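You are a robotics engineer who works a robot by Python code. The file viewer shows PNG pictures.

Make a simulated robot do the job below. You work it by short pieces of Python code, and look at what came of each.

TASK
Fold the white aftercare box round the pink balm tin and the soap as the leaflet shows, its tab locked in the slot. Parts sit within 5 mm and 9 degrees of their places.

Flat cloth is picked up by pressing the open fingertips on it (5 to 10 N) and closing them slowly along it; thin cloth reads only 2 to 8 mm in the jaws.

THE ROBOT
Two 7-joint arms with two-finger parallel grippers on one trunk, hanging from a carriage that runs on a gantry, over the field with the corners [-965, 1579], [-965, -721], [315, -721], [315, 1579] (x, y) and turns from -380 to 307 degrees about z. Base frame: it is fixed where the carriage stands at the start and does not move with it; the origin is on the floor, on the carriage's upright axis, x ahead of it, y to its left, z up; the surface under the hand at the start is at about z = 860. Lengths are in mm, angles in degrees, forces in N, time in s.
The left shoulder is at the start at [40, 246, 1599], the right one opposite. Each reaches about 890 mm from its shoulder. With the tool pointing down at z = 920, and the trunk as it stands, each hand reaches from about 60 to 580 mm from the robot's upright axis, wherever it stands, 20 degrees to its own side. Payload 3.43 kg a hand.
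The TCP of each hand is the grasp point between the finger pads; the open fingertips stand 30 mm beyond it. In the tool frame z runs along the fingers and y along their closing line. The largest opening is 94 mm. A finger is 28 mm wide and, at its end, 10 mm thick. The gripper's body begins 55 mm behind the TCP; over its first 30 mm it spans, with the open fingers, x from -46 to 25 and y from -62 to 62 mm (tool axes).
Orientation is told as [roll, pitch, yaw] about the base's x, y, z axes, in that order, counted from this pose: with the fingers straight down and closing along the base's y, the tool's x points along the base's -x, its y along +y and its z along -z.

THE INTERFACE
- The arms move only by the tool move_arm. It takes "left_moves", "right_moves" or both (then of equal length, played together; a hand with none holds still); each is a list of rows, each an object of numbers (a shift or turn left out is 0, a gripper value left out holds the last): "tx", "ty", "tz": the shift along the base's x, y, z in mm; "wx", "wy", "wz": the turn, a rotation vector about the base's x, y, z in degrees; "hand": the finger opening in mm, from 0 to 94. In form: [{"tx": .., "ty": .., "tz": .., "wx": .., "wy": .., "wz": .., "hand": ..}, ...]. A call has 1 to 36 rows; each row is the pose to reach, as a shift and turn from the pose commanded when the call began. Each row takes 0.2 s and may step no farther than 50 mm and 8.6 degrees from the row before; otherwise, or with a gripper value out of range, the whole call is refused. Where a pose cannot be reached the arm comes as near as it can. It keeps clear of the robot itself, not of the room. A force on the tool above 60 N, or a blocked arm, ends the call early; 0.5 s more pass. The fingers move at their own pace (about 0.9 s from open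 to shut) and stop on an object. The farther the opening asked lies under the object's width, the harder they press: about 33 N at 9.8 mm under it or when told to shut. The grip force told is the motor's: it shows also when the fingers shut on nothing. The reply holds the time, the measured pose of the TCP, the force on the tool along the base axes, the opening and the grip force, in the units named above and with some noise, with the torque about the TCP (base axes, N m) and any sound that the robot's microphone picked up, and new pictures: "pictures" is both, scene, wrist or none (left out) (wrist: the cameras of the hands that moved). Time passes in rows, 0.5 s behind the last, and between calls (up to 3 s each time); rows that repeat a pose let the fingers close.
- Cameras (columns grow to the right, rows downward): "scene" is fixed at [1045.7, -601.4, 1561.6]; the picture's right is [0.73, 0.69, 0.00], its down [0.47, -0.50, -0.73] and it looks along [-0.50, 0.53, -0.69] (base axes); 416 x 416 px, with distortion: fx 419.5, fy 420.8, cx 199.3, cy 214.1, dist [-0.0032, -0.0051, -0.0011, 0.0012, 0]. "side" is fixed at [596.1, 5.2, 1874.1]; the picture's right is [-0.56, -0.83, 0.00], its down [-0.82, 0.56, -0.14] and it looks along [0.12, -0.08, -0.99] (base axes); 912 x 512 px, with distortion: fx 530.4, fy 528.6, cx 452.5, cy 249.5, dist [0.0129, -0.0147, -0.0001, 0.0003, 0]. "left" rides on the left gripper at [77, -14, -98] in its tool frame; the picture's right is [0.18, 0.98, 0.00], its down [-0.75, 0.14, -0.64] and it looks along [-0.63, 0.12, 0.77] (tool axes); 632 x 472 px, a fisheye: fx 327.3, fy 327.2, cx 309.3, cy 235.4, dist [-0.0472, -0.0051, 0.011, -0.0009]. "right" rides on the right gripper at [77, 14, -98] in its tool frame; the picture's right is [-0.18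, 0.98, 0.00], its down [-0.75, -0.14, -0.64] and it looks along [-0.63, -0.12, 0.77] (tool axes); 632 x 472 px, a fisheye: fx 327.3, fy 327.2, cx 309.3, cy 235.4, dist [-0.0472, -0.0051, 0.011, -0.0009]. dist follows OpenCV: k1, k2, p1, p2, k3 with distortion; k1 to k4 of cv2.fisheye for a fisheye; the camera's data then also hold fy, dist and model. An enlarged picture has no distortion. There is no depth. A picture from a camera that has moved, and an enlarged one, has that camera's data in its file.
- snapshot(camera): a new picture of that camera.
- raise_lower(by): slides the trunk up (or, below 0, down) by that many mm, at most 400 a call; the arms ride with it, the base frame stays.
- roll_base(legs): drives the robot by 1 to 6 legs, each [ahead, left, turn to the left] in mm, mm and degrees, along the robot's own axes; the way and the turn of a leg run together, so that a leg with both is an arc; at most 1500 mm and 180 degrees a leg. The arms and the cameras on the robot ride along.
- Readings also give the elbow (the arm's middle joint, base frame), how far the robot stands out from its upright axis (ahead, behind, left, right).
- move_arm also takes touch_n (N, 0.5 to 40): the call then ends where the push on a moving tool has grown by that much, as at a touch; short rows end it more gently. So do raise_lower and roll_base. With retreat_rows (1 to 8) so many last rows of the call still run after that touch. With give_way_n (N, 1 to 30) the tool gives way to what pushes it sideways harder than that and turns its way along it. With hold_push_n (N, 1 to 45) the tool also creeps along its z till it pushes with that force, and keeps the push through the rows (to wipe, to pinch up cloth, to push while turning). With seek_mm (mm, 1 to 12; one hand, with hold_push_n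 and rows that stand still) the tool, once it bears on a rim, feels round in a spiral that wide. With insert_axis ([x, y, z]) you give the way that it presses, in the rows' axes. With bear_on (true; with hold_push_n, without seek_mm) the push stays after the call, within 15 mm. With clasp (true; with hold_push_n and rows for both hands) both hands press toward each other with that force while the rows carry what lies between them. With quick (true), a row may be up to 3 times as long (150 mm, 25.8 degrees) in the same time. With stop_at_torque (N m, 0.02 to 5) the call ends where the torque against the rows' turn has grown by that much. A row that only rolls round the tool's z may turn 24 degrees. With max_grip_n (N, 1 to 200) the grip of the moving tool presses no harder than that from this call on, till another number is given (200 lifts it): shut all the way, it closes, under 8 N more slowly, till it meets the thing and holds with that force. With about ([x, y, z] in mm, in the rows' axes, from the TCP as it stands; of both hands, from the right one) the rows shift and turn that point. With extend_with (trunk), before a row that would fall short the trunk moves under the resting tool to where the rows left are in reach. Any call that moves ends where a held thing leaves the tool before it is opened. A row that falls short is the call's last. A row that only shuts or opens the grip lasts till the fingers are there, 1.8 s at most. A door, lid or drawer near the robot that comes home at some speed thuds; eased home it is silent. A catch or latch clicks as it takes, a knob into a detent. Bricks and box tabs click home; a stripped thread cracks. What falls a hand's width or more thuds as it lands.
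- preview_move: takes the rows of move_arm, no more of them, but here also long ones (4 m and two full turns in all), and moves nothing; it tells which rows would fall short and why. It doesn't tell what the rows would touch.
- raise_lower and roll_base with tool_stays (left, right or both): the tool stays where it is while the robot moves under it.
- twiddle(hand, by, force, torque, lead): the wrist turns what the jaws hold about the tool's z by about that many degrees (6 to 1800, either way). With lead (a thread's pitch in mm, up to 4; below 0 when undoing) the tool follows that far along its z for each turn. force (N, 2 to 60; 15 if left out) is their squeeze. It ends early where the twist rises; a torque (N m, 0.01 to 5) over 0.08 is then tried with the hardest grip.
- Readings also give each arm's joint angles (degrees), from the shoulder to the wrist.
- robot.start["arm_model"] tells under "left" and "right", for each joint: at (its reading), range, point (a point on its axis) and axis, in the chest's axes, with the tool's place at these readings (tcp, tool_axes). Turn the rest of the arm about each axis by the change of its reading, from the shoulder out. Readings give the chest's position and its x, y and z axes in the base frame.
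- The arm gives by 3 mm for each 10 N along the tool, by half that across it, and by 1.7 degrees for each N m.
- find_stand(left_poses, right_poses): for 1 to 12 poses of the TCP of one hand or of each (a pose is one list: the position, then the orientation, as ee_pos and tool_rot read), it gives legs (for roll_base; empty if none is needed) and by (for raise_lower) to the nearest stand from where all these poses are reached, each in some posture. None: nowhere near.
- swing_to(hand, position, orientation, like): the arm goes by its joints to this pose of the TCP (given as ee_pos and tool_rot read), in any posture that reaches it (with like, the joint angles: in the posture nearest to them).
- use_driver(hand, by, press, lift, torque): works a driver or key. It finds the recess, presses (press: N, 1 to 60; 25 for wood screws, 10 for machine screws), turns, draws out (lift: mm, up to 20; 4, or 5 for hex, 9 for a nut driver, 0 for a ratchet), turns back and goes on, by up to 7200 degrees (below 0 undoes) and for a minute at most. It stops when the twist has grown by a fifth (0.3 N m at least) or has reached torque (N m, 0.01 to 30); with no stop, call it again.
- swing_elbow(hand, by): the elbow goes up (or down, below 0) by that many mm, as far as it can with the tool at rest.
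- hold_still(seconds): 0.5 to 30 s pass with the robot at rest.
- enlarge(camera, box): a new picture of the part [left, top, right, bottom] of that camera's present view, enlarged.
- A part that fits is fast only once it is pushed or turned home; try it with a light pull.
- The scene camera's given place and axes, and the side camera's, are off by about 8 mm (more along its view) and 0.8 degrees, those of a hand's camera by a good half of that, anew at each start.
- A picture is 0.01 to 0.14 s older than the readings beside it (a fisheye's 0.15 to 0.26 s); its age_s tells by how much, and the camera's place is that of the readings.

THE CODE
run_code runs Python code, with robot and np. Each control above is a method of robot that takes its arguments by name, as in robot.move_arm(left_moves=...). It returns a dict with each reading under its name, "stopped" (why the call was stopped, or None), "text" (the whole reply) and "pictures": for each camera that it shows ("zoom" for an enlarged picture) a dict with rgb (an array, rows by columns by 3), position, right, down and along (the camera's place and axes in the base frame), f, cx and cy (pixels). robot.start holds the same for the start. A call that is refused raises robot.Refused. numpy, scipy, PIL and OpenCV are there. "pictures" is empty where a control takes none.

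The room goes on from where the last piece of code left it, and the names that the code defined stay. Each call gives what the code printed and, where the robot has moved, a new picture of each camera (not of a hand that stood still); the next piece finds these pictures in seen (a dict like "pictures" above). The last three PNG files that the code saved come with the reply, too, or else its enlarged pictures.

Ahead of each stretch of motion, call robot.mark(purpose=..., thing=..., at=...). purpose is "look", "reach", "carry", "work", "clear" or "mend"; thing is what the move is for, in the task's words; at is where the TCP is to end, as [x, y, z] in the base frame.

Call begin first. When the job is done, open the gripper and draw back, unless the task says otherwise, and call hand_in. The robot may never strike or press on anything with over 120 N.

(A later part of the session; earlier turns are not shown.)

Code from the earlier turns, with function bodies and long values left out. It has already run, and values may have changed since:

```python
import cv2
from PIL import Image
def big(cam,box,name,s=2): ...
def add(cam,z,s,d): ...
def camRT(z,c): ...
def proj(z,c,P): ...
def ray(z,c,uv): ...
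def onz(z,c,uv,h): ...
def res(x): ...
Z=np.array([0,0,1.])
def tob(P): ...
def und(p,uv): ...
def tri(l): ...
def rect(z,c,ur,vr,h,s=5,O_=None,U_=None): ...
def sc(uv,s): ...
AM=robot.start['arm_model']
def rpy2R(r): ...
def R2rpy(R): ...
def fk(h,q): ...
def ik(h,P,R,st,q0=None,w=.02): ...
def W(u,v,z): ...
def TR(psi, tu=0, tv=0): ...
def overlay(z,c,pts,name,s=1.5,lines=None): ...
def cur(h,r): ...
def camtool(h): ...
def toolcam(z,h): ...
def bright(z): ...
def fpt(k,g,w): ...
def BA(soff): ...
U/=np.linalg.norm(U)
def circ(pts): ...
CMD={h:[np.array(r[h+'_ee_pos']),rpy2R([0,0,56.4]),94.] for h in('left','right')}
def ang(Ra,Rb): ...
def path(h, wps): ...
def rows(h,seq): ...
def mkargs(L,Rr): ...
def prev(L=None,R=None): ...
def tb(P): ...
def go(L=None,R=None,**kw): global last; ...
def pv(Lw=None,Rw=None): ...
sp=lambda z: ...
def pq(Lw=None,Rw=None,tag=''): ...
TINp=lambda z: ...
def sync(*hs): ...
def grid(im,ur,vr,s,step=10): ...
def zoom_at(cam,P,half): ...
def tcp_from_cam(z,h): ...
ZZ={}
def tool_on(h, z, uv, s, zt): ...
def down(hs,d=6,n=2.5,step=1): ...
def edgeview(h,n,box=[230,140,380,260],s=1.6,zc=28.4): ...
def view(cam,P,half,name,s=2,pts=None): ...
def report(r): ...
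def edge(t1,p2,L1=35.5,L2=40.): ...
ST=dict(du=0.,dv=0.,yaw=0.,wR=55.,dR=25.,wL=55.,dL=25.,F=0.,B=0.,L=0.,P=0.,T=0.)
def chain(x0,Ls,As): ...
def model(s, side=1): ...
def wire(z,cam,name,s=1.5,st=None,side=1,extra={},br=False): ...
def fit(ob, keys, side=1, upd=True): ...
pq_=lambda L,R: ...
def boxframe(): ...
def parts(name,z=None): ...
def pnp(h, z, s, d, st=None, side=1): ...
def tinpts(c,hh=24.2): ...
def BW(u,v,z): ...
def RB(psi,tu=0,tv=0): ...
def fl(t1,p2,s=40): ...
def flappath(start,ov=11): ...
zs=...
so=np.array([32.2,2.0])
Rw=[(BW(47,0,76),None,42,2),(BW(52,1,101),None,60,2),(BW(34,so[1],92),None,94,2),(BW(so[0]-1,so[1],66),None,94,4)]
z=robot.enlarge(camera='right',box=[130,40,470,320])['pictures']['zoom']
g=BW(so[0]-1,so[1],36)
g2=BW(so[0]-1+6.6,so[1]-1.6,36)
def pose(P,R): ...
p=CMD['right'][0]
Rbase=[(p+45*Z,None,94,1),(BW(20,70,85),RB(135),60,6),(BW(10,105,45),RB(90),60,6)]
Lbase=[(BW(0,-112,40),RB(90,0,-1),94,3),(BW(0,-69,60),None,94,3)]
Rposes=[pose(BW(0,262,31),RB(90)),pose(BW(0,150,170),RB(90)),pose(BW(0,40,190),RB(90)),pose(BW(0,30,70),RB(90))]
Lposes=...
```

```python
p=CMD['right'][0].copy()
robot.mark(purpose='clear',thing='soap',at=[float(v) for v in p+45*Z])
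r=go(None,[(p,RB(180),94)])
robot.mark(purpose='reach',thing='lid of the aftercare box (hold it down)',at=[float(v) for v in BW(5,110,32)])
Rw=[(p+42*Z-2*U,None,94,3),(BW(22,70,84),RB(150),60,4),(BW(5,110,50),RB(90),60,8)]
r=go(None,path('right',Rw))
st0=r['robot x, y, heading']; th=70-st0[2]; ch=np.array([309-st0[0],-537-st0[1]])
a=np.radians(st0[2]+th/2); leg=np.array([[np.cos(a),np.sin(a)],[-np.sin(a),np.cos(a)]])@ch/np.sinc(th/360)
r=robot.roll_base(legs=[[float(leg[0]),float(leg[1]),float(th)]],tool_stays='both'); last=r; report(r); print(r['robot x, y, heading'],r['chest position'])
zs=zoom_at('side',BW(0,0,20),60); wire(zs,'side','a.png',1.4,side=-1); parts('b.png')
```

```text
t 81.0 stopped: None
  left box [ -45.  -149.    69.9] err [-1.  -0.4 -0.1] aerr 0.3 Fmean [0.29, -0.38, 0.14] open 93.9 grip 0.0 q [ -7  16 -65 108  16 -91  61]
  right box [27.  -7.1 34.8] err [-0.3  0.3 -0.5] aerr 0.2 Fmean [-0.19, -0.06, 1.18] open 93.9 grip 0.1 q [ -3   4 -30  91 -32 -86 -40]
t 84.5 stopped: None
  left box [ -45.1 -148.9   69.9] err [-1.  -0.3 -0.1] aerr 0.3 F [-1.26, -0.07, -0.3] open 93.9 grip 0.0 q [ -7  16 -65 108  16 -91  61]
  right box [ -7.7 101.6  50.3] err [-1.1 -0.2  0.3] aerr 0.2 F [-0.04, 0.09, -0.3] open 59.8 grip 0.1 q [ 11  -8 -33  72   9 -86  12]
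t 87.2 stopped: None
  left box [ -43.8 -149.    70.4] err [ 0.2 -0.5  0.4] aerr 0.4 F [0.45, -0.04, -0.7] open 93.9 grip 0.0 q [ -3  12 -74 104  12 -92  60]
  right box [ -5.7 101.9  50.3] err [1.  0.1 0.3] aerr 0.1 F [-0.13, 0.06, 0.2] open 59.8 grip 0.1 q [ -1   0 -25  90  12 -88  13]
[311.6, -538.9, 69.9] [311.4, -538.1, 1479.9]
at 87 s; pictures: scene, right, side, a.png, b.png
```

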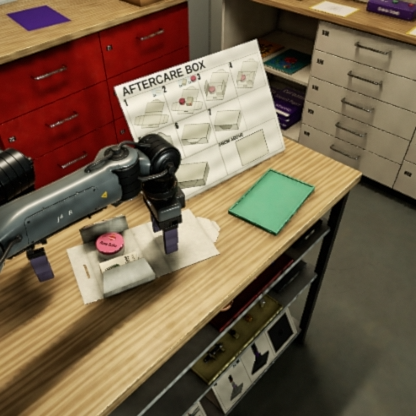

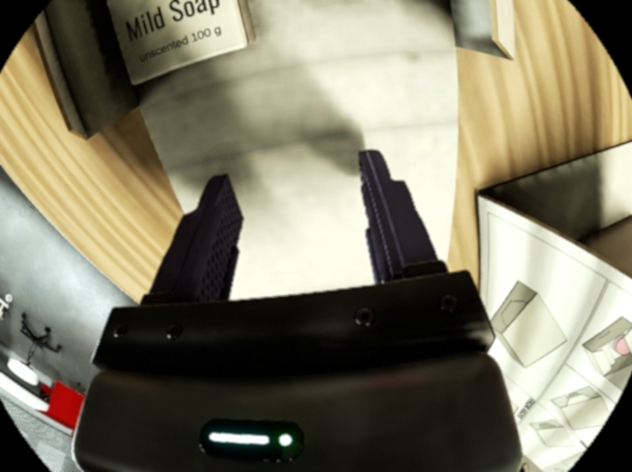

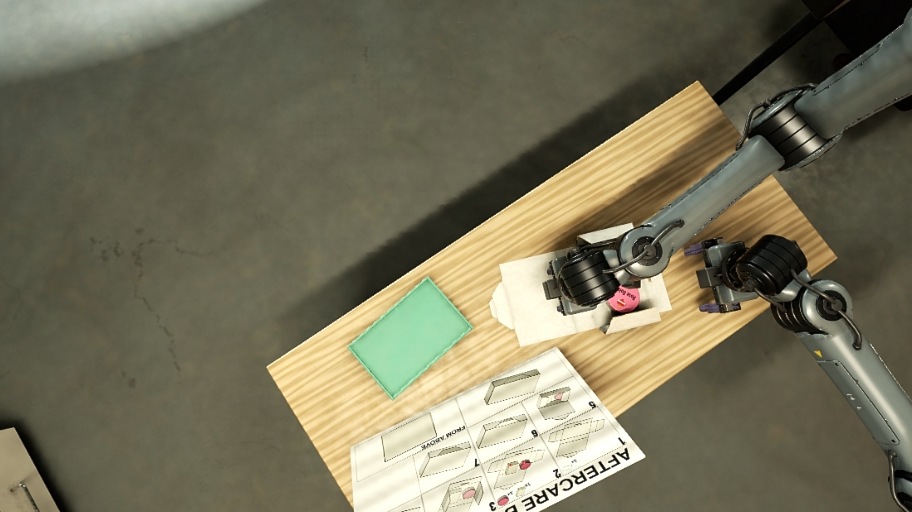

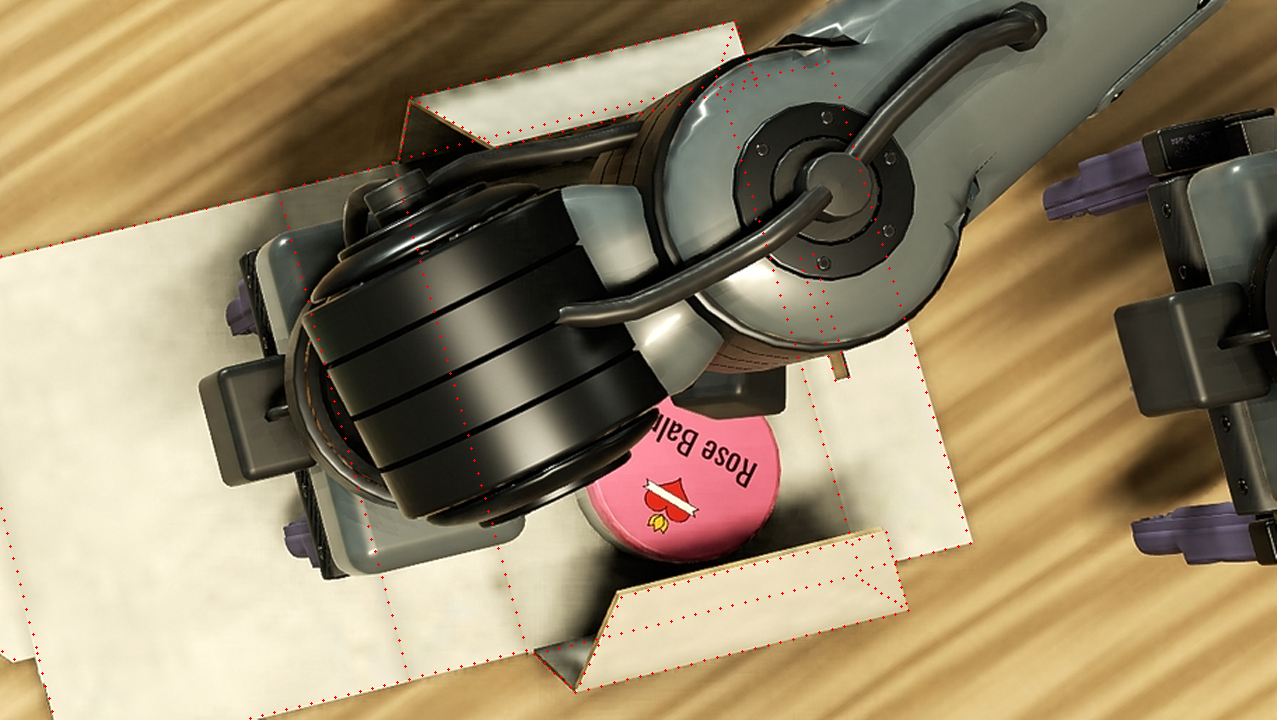

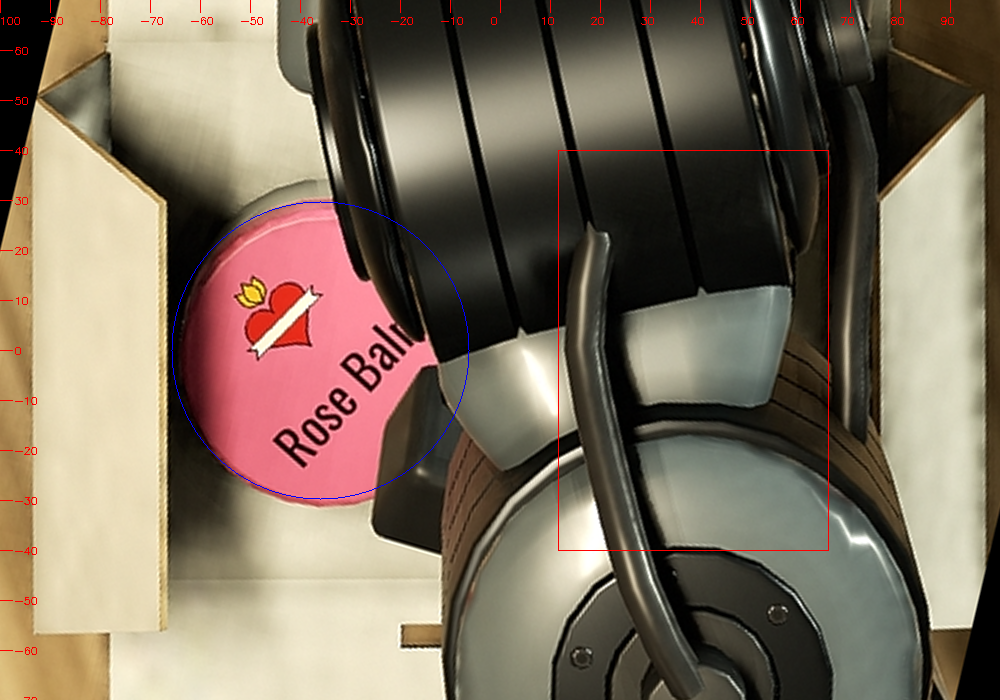

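```python
for h in('left','right'):
    CMD[h][0]=(np.array(last[h+'_ee_pos'])+tcp_from_cam(robot.snapshot(camera=h)['pictures'][h],h)[0])/2
Rw=[(BW(5,150,38),RB(90),60,4),(BW(5,150,30.8),None,60,3)]
Lw=[(BW(0,-116,44),RB(90,0,-1),94,5),(BW(0,-110.5,35),None,94,2)]
arcF=[(-90.3,0),(-89.9,2),(-89.6,5.7),(-88.2,11.7),(-85.7,17),(-82,20.5),(-76,23),(-68,24.5),(-61,25.3),(-55.9,25.5),(-51,25.1),(-46.6,24.1)]
LF=[(BW(0,v-13.5,z+31.5),RB(90,0,-1),94) for v,z in arcF]
back=[(BW(0,v-13.5,z+31.5),RB(90,0,-1),94) for v,z in ((-52,23),(-57,18),(-55.7,12))]
Lp=path('left',Lw); Rp=path('right',Rw)
pq_(Lp+LF+back,Rp+[Rp[-1]]*15+path('right',[(BW(5,150,45),RB(90),60,1),(BW(0,262,45),RB(90),0,4),(BW(0,262,31),RB(90),0,2)]))
robot.mark(purpose='reach',thing='front wall of the aftercare box',at=[float(v) for v in BW(0,-110,31)])
r=go(Lp+[Lp[-1]]*3,Rp)
r=down(['left'],d=7)
edgeview('left','a.png',box=[170,120,440,300],zc=28)
```

```text
left hand would fall short: row 14, 15, 16, 17, 18, 19, 20, 21, 22, 23 (row 14: the arm would meet the other arm; short by 3.0 mm and 0.0 degrees; the last pose is in reach with the trunk moved by 50.0 mm; with extend_with the robot looks for a place from which the rows are in reach)
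t 89.4 stopped: None
  left box [ -10.3 -116.4   34.4] err [-1.   2.2 -0.6] aerr 0.3 Fmean [-0.05, -0.09, 0.24] open 93.9 grip 0.1 q [ -3   4 -69  90  11 -87  57]
  right box [ -6.8 142.4  34.1] err [0.2 0.5 3.3] aerr 0.1 Fmean [-0.31, -2.85, 6.01] open 59.4 grip 0.0 q [  5  -3 -21  79  11 -85  12]
t 91.2 stopped: stopped in row 6 (left hand): the force on the tool changed by as much as was asked; the commanded pose now lies on the row's line, as far along as the tool got
  left box [  -9.9 -117.9   31. ] err [0. 0. 0.] aerr 0.3 F [-0.15, 0.37, 0.6] open 93.9 grip 0.1 q [ -3   4 -69  90  11 -86  57]
  right box [ -6.7 142.5  34.2] err [0.4 0.7 3.4] aerr 0.1 F [0.39, -0.71, 0.3] open 59.8 grip 0.1 q [  5  -3 -21  79  11 -85  12]
left [  -8.9 -119.1   31.3]
at 91 s; pictures: scene, right, left, side, a.png
```

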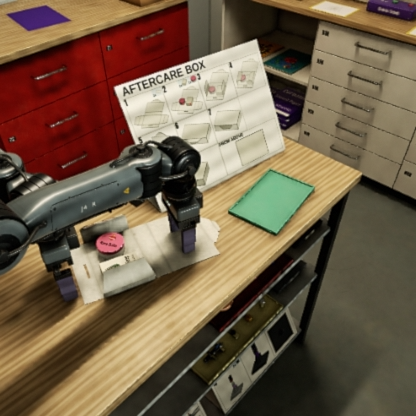

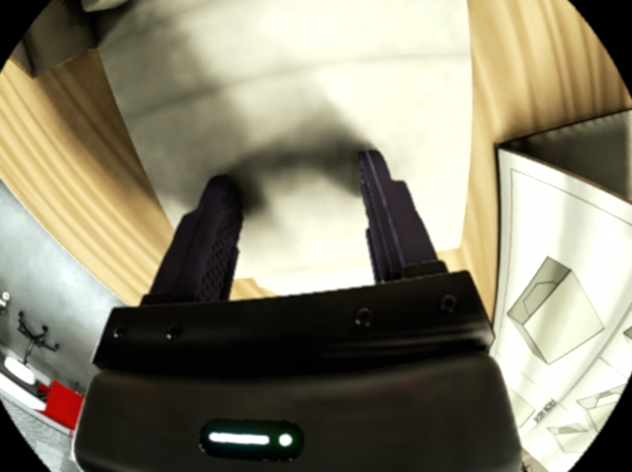

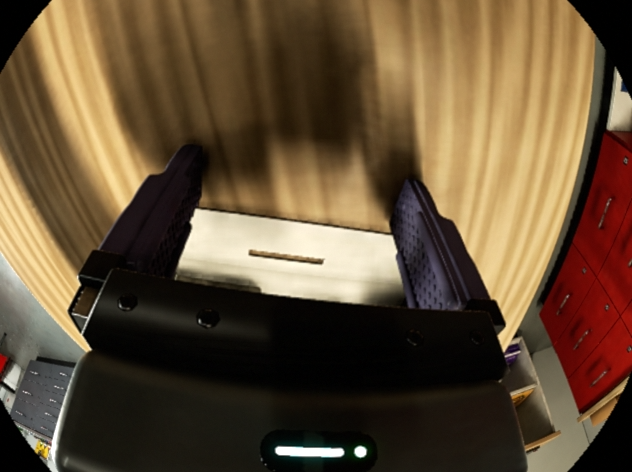

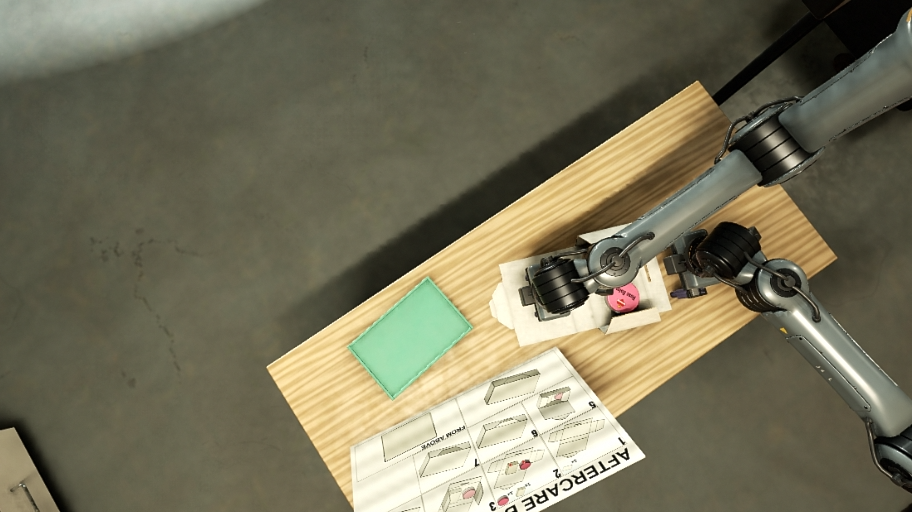

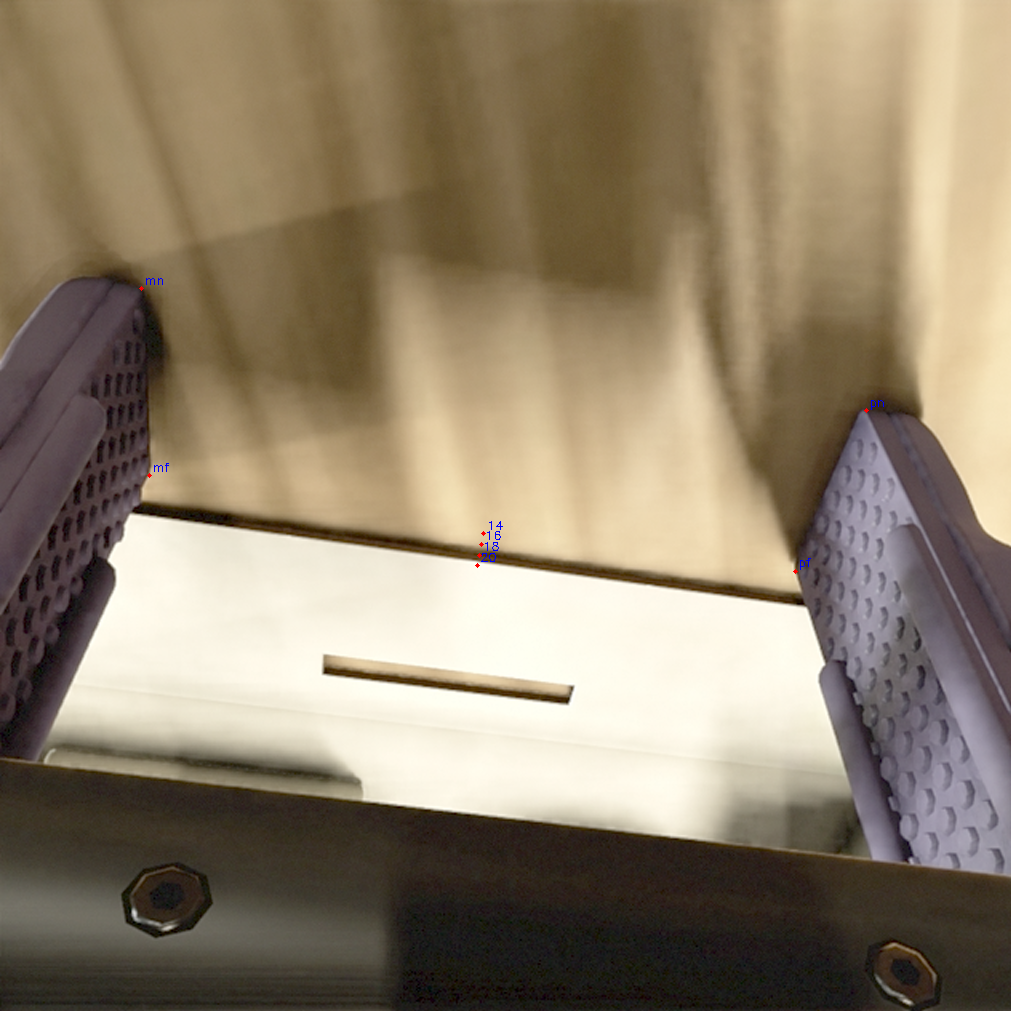

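```python
import inspect
for c in ['scene','side','left','right']:
    p=robot.snapshot(camera=c)['pictures'][c]; seen[c]=p
Image.fromarray(np.hstack([seen['left']['rgb'],seen['right']['rgb']])).save('hands.png')
z=zoom_at('scene',BW(0,50,30),75); ZS=z; wire(z,'scene','sc.png',1.5)
z=zoom_at('side',BW(0,50,30),150); ZD=z; wire(z,'side','sd.png',1.2)
```

```text
at 91 s; pictures: hands.png, sc.png, sd.png
```

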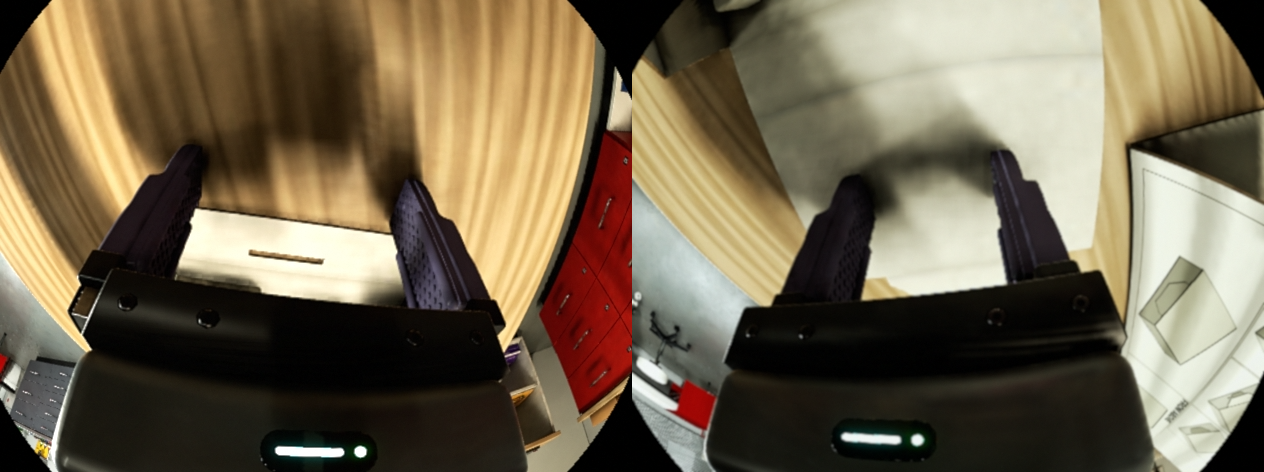

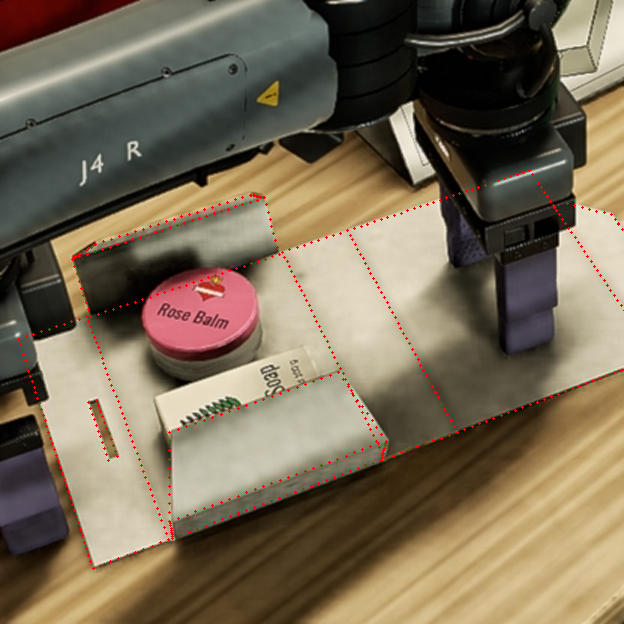

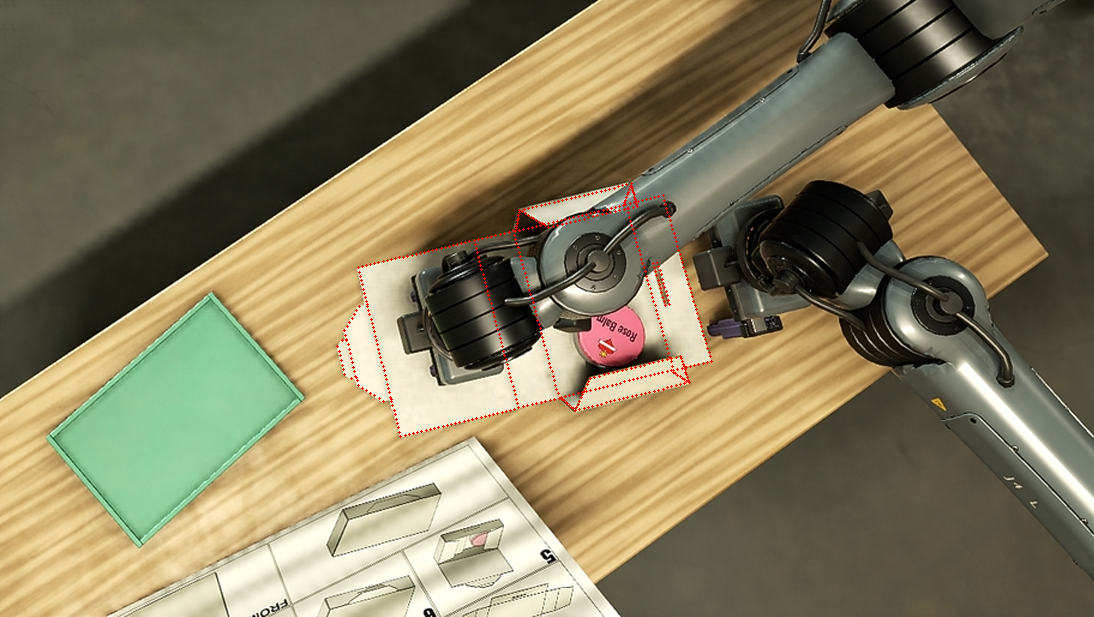

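```python
CMD['right'][0]=BW(*(lambda p:(5,150,33.8))(0))
print(tb(CMD['right'][0]),tb(CMD['left'][0]))
arc=[(-90.3,0),(-89.9,2),(-89.6,5.7),(-88.2,11.7),(-85.7,17),(-82,20.5),(-76,23),(-68,24.5),(-61,25.3),(-55.9,25.5),(-51,25.1),(-46.6,24.1)]
def Lc(v,z,tv,u=0):
    # TCP for leading tip corner at (v,z), lean tv
    a=np.radians(tv); d=np.array([np.sin(a),-np.cos(a)]); n=np.array([np.cos(a),np.sin(a)])
    p=np.array([v,z])-30.8*d-14*n
    return BW(u,p[0],p[1]+.7)
for lean in (0,8,15,25):
    Lw=[(Lc(v,z,lean*min(1,k/7)),RB(90,0,lean*min(1,k/7)),None,1) for k,(v,z) in enumerate(arc)]
    pq(Lw,[(None,None,None,len(arc))],f'lean {lean}')
print(AM['right']['point'] if 'point' in AM['right'] else AM['right'].keys())
```

```text
[ -7.1 141.8  33.8] [  -9.3 -118.7   31. ]
lean 0 | left hand would fall short: row 8, 9, 10, 11, 12 (row 8: the arm would meet the other arm; short by 8.0 mm and 0.0 degrees; the last pose is in reach with the trunk moved by 50.0 mm)
lean 8 | every row is in reach
lean 15 | every row is in reach
lean 25 | every row is in reach
[[40.0, -173.2, 0.0], [40.0, -246.2, 0.0], [-7.1, -248.3, -90.0], [-89.4, -254.7, -314.5], [194.9, -263.7, -300.1], [268.9, -285.1, -287.1], [268.9, -285.1, -342.1]]
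at 91 s; pictures: scene, side
```

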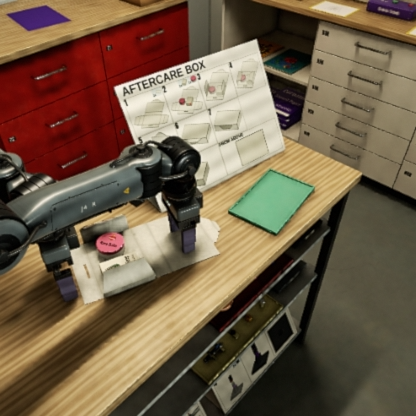

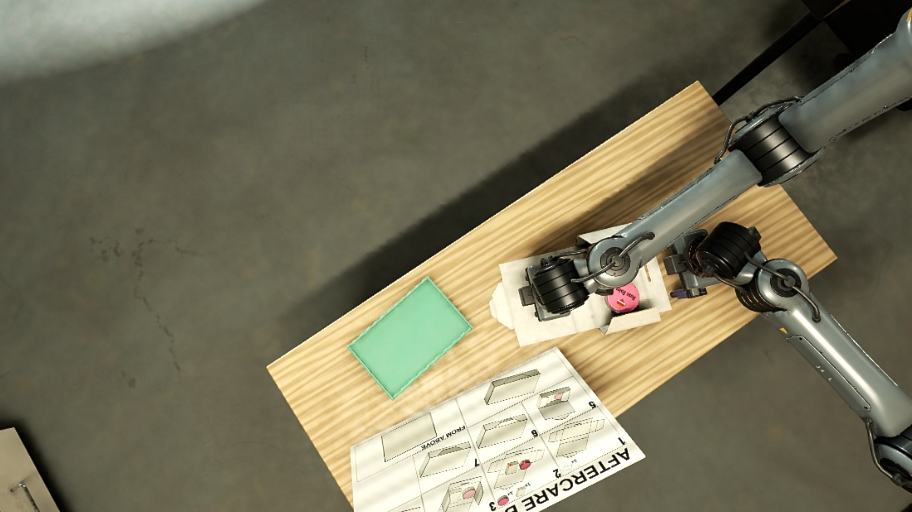

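```python
def seq(pts): return [(p,R,g) for p,R,g in pts]
def pv(Ls,Rs,tag=''):
    S,a=mkargs(Ls,Rs); t=robot.preview_move(**a)['text']; print(tag,'|',t.replace('; with extend_with the robot looks for a place from which the rows are in reach','').replace('\n',' // '))
for leanL,tvR in [(30,0),(45,0),(45,-15),(30,-15),(55,0)]:
    L0=(Lc(-46.6,24,8),RB(90,0,8),94); Lb=(Lc(-56,12,0),RB(90,0,0),94); Ll=(Lc(-56,26,leanL),RB(90,0,leanL),94)
    Ls=[L0,L0,Lb,Lb,Ll,Ll,Ll,Ll,Ll,(Lc(-100,45,leanL),RB(90,0,leanL),0),(Lc(-58,22,leanL),RB(90,0,leanL),0)]
    Rs=[(CMD['right'][0],RB(90),60),(BW(0,262,45),RB(90),0),(BW(0,262,31),RB(90),0),(BW(0,230,36),RB(90),0),(BW(0,200,110),RB(90),0),(BW(0,150,150),RB(90),0),(BW(0,70,160),RB(90),0),(BW(0,0,110),RB(90,0,tvR),0),(BW(0,-10,70),RB(90,0,tvR),0)]
    pv(Ls,Rs,f'L{leanL} R{tvR}')
```

```text
L30 R0 | every row is in reach
L45 R0 | every row is in reach
L45 R-15 | every row is in reach
L30 R-15 | every row is in reach
L55 R0 | every row is in reach
at 91 s; pictures: scene, side
```

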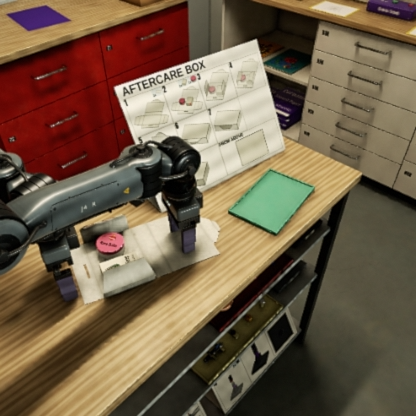

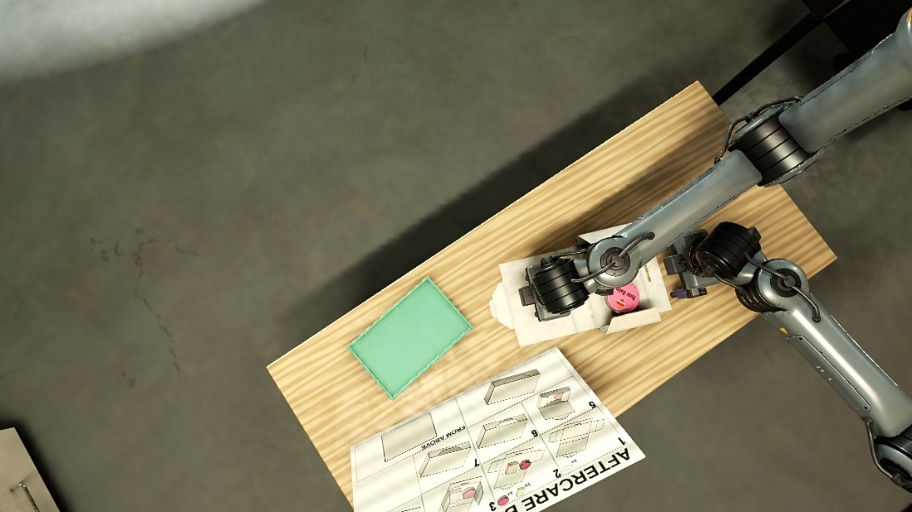

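```python
robot.mark(purpose='work',thing='front wall of the aftercare box',at=Lc(-46.6,24.1,10).tolist())
Lw=[(Lc(-94,-.5,-1),RB(90,0,-1),None,1),(Lc(-91.5,-.5,-1),None,None,1),(Lc(-90.0,-.3,-1),None,None,2),(Lc(-89.7,2,-1),None,None,2),(Lc(-89.3,5.7,0),RB(90,0,0),None,1),(Lc(-88,11.7,0),None,None,2)]
Rw=[(BW(5,150,31.8),None,None,1),(None,None,None,8)]
pq(Lw,Rw)
r=go(path('left',Lw),path('right',Rw))
z=zoom_at('scene',BW(0,-60,20),45); ZS=z; wire(z,'scene','sc.png',1.5,st=dict(ST,F=20))
edgeview('left','el.png',box=[150,100,480,330],s=1.2)
```

```text
| every row is in reach
t 93.4 stopped: None
  left box [ -10.  -110.1   44.1] err [-0.6  0.1  0.9] aerr 0.3 F [0.28, -0.43, -0.7] open 93.9 grip 0.1 q [ -2   4 -69  92  11 -88  58]
  right box [ -6.6 143.3  32.5] err [0.5 1.5 0.7] aerr 0.3 F [0.9, -0.93, 4.3] open 59.8 grip 0.2 q [  5  -3 -21  79  11 -85  12]
left [  -7.2 -110.2   43.8]
at 93 s; pictures: scene, left, side, sc.png, el.png
```

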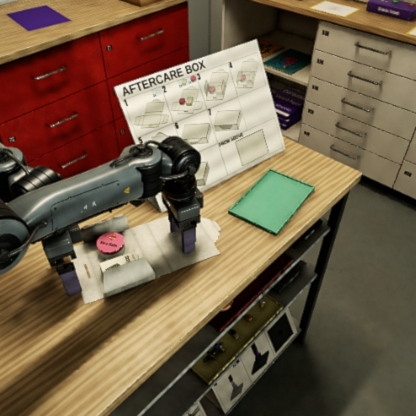

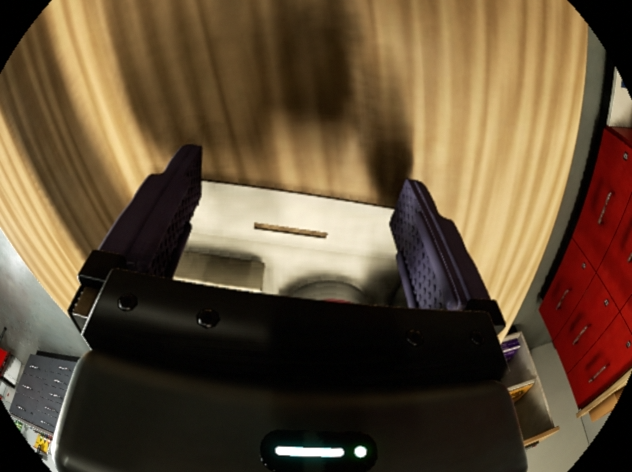

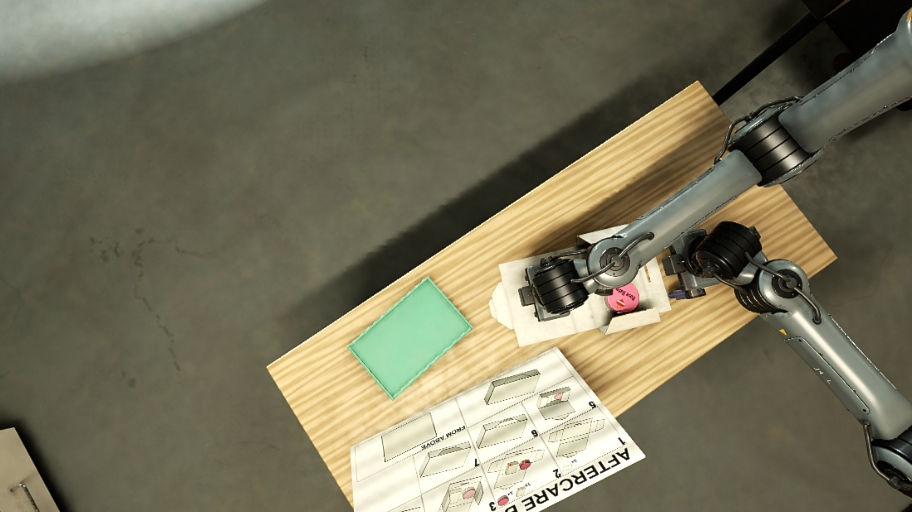

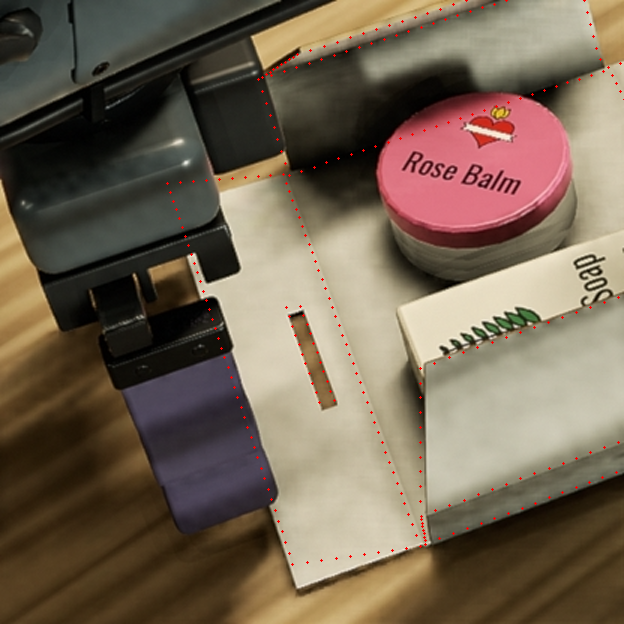

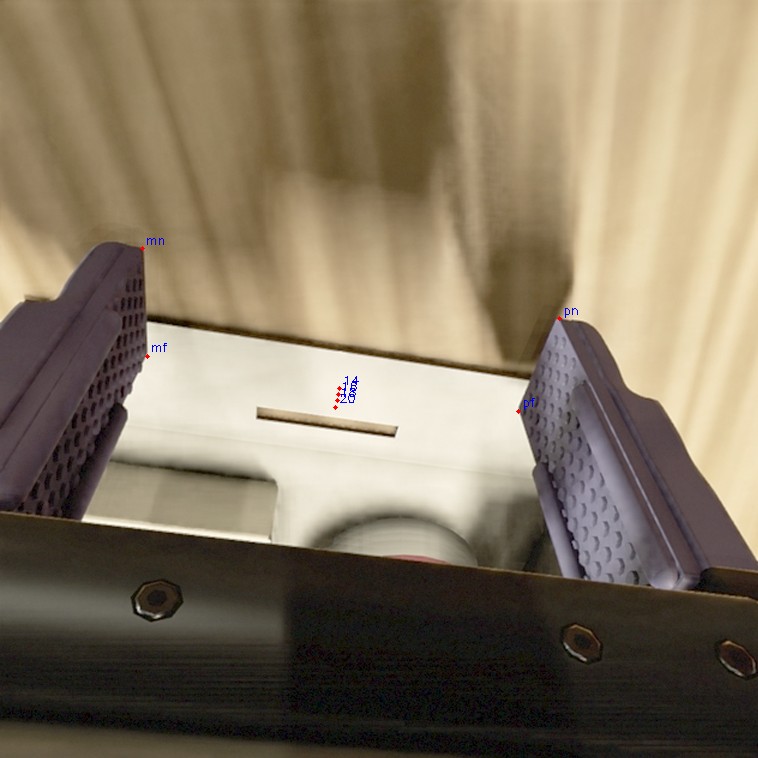

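```python
wire(ZS,'scene','sc.png',1.5)
ZD=zoom_at('side',BW(0,-40,0),70); wire(ZD,'side','sd.png',1.3)
zl=ZZ['left']; wire(zl,'left','wl.png',1.2,br=True)
print(last['text'])
```

```text
clock: 93.4
left_ee_pos: [456.4, -397.2, 903.2]
left_tool_rot: [0.1, -0.1, 69.4]
left_ft_force: [0.1, -0.5, -0.7]
left_ft_torque: [0.0, -0.02, -0.01]
left_opening: 93.9
left_finger_force: 0.1
left_joint angles: [-1.8, 3.9, -69.1, 91.9, 11.1, -87.7, 57.5]
left_elbow: [98.7, -420.6, 1137.5]
right_ee_pos: [552.1, -162.5, 891.6]
right_tool_rot: [-0.1, 0.2, 69.0]
right_ft_force: [0.5, -1.2, 4.3]
right_ft_torque: [-0.03, 0.0, -0.03]
right_opening: 59.8
right_finger_force: 0.2
right_joint angles: [5.1, -3.1, -21.4, 79.0, 11.0, -84.8, 11.6]
right_elbow: [547.0, -520.4, 1145.6]
left joints allow a turn about the tool's z of: [240.0, -140.0]
right joints allow a turn about the tool's z of: [10.0, -340.0]
trunk travel left (down, up): [-633.0, 148.0]
robot x, y, heading: [311.6, -538.8, 69.9]
stands out: [481.0, 94.0, 316.0, 307.0]
chest position: [311.6, -538.1, 1479.9]
chest axes: [[0.3417, 0.9398, 0.0], [-0.9398, 0.3417, -0.0001], [-0.0001, 0.0, 1.0]]
at 93 s; pictures: sc.png, sd.png, wl.png
```

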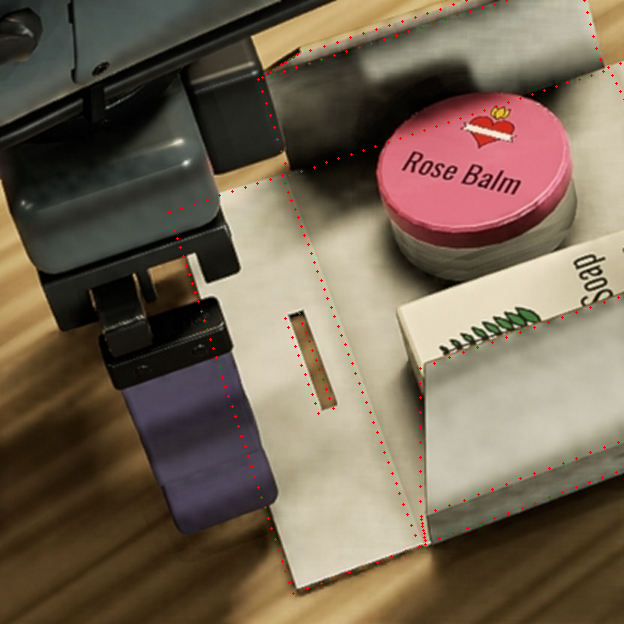

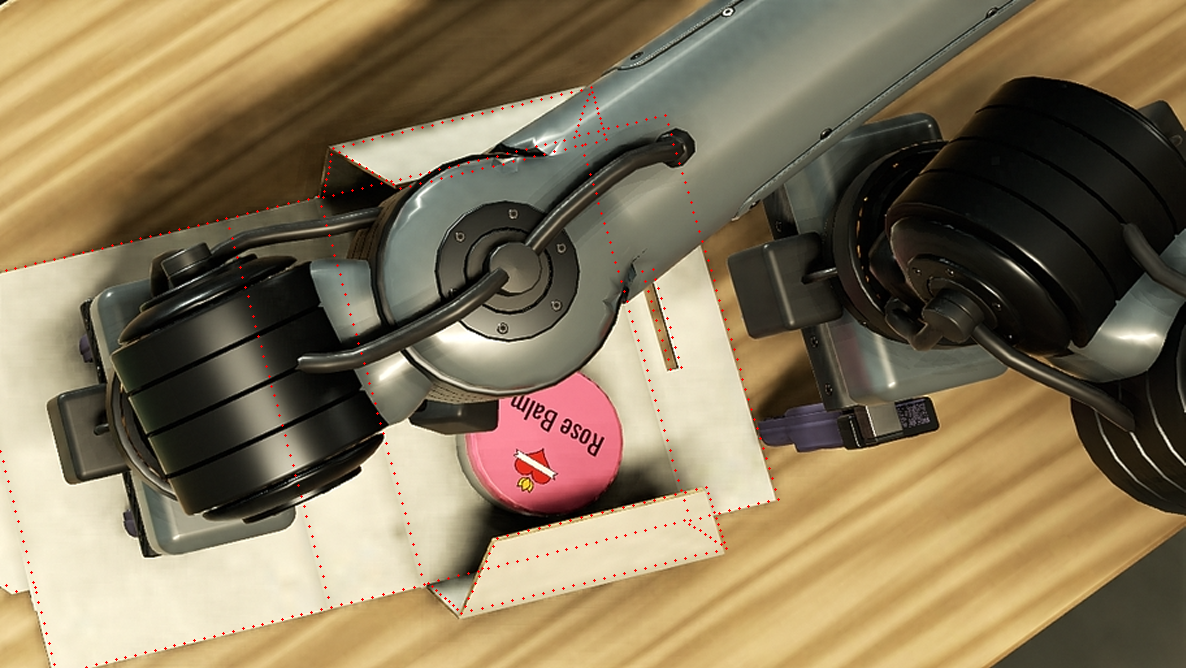

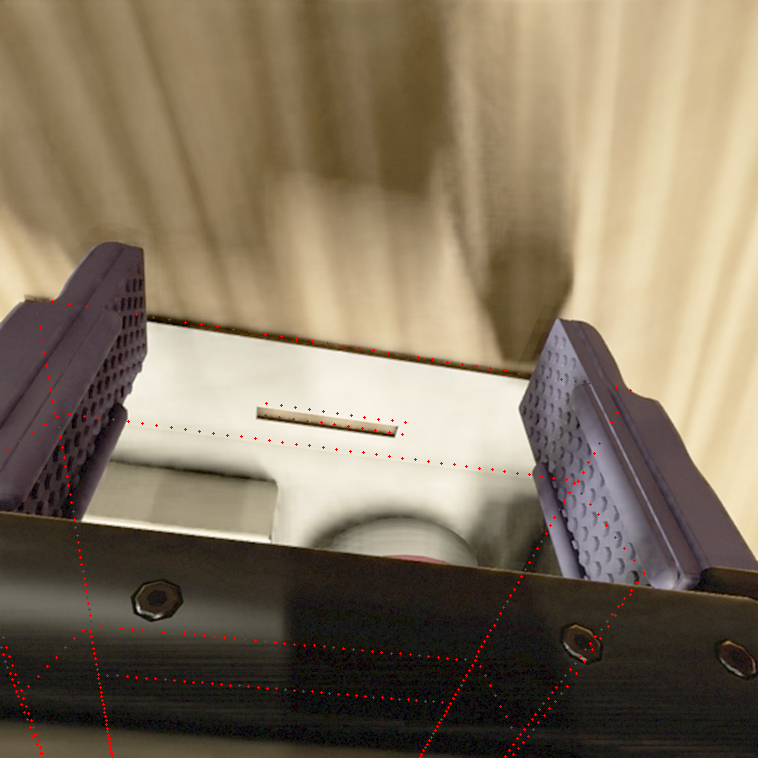

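```python
zl=robot.enlarge(camera='left',box=[170,130,430,270])['pictures']['zoom']; ZL=zl
print(zl['rgb'].shape,zl['f'])
im=bright(zl)['rgb']; Image.fromarray(cv2.resize(im,None,fx=2,fy=2,interpolation=cv2.INTER_CUBIC)).save('a.png')
z2=zoom_at('scene',BW(65,-85,5),18); Z2=z2; wire(z2,'scene','sc.png',2)
print(tb(tcp_from_cam(zl,'left')[0]))
```

```text
(632, 632, 3) 713.0
[  -7.2 -110.2   43.8]
at 93 s; pictures: a.png, sc.png
```

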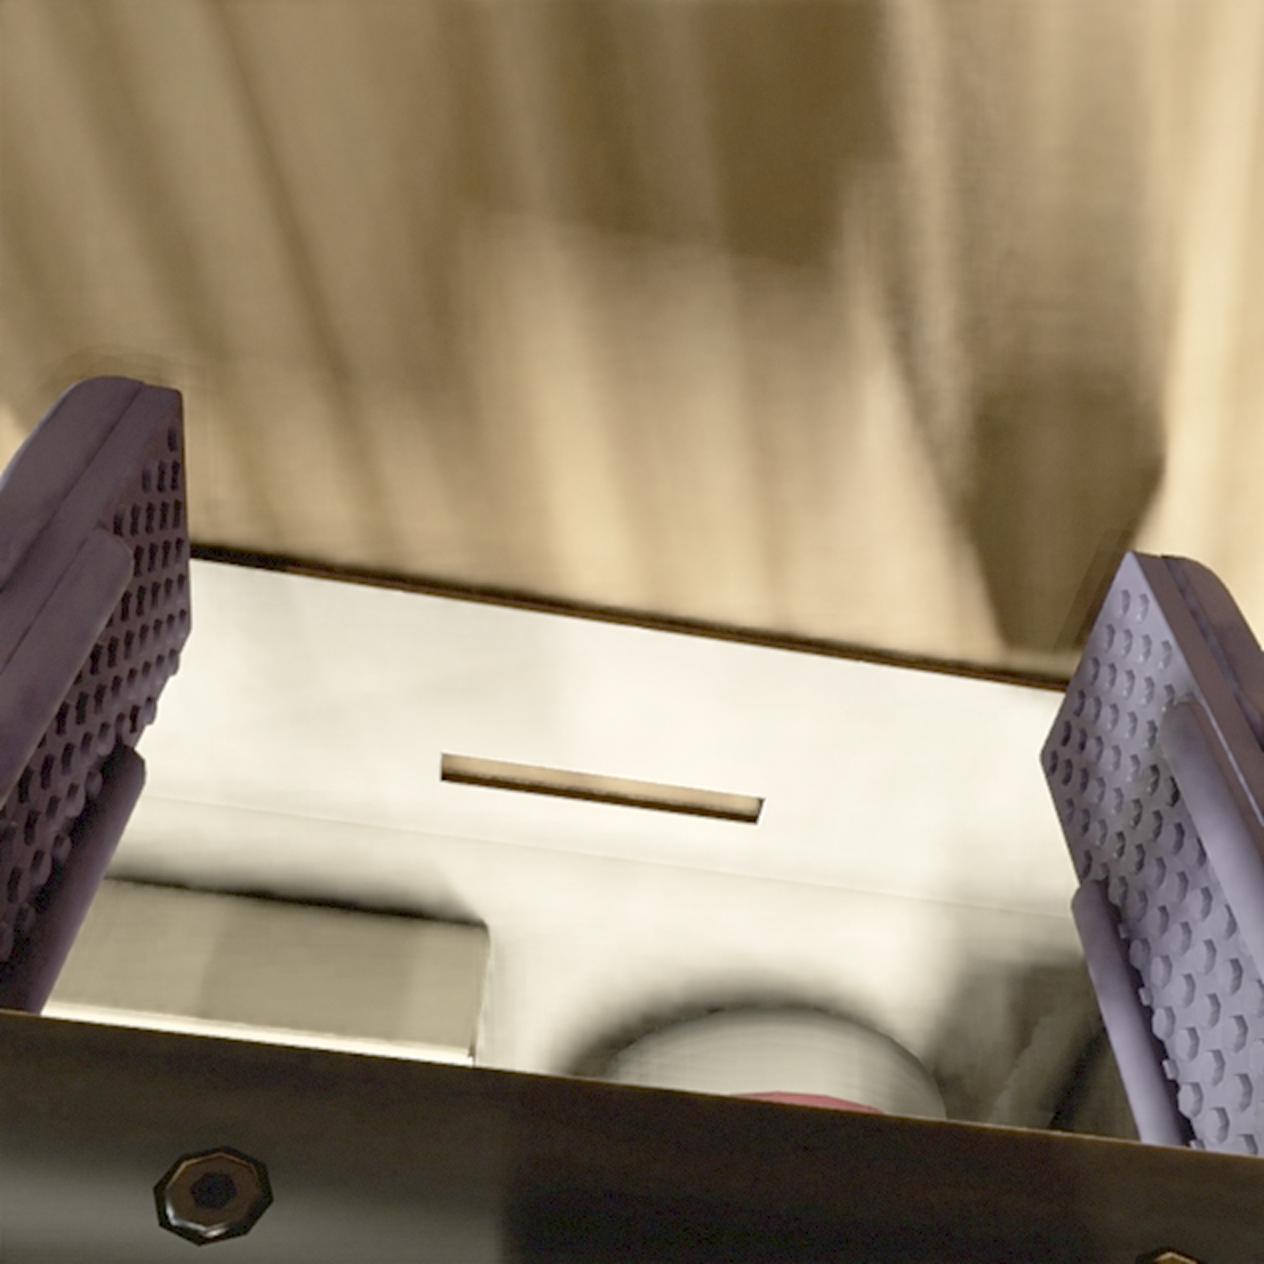

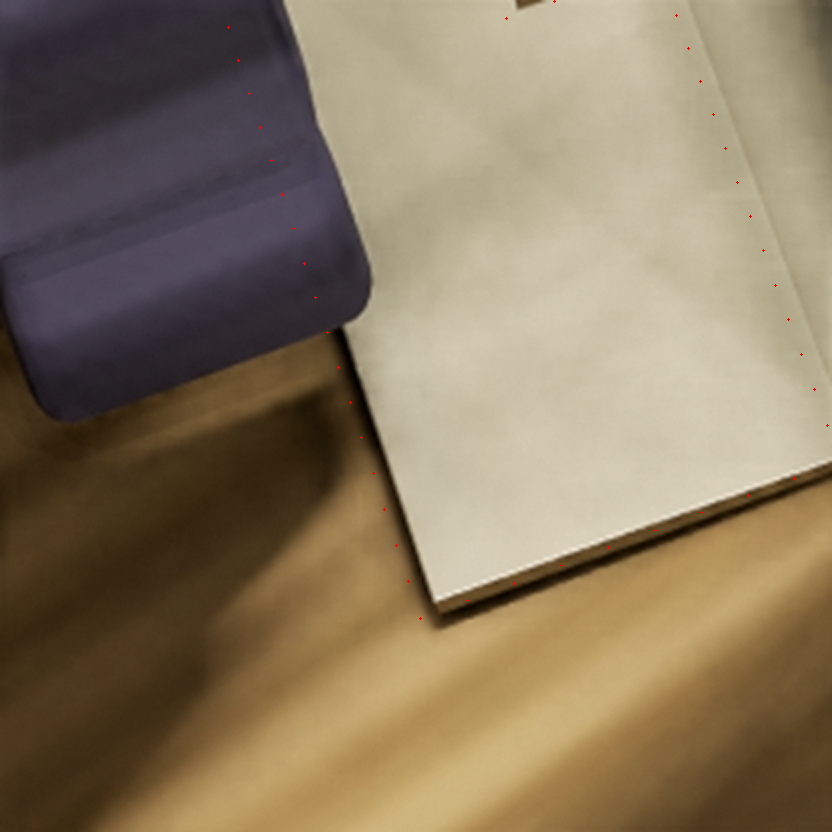

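```python
fit([('scene',Z2,2,{'FR':(436,601)}),('side',ZD,1.3,{'FL':(776,499),'SLo':(679,368)})],['du','dv'],upd=False)
for uv in [(195,560),(630,619),(1065,691),(442,753),(764,799),(442,781),(757,823),(600,858)]:
    print(uv,tool_on('left',ZL,uv,2,42.2))
print(tb(CMD['left'][0]))
```

```text
{'du': -10.9, 'dv': -7.1} rms mm 0.45
(195, 560) [-12.1 -50.1  42.2]
(630, 619) [-11.   -0.8  42.2]
(1065, 691) [-11.6  52.5  42.2]
(442, 753) [-34.6 -20.7  42.2]
(764, 799) [-34.7  20.4  42.2]
(442, 781) [-39.1 -20.4  42.2]
(757, 823) [-38.8  20.4  42.2]
(600, 858) [-48.5   1.2  42.2]
[  -9.4 -110.2   43.2]
at 93 s; pictures: none, as the robot has not moved
```

```python
ST['dv']=-7.1
robot.mark(purpose='mend',thing='front wall of the aftercare box',at=Lc(-88.6,-.7,-1).tolist())
pR=CMD['right'][0]-1.2*Z
Lw=[(Lc(-94.5,5,-1),RB(90,0,-1),None,1),(Lc(-94.5,-.6,-1),None,None,1),(Lc(-92.5,-.7,-1),None,None,1),(Lc(-88.8,-.7,-1),None,None,2),(None,None,None,2)]
Rw=[(pR,None,None,1),(None,None,None,6)]
r=go(path('left',Lw),path('right',Rw))
edgeview('left','el.png',box=[170,130,430,270],s=1.5)
```

```text
t 94.9 stopped: None
  left box [ -10.7 -109.7   30.6] err [-1.3 -0.4 -0.5] aerr 0.4 Fmean [-0.45, -4.05, 0.99] open 93.9 grip 0.0 q [ -3   3 -67  89  10 -86  56]
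  right box [ -8.1 142.3  32.4] err [-1.   0.5  1.8] aerr 0.2 Fmean [0.35, -0.05, 6.84] open 59.8 grip 0.0 q [  5  -3 -21  79  11 -85  12]
left [  -8.4 -110.8   30.4]
at 95 s; pictures: scene, left, side, el.png
```

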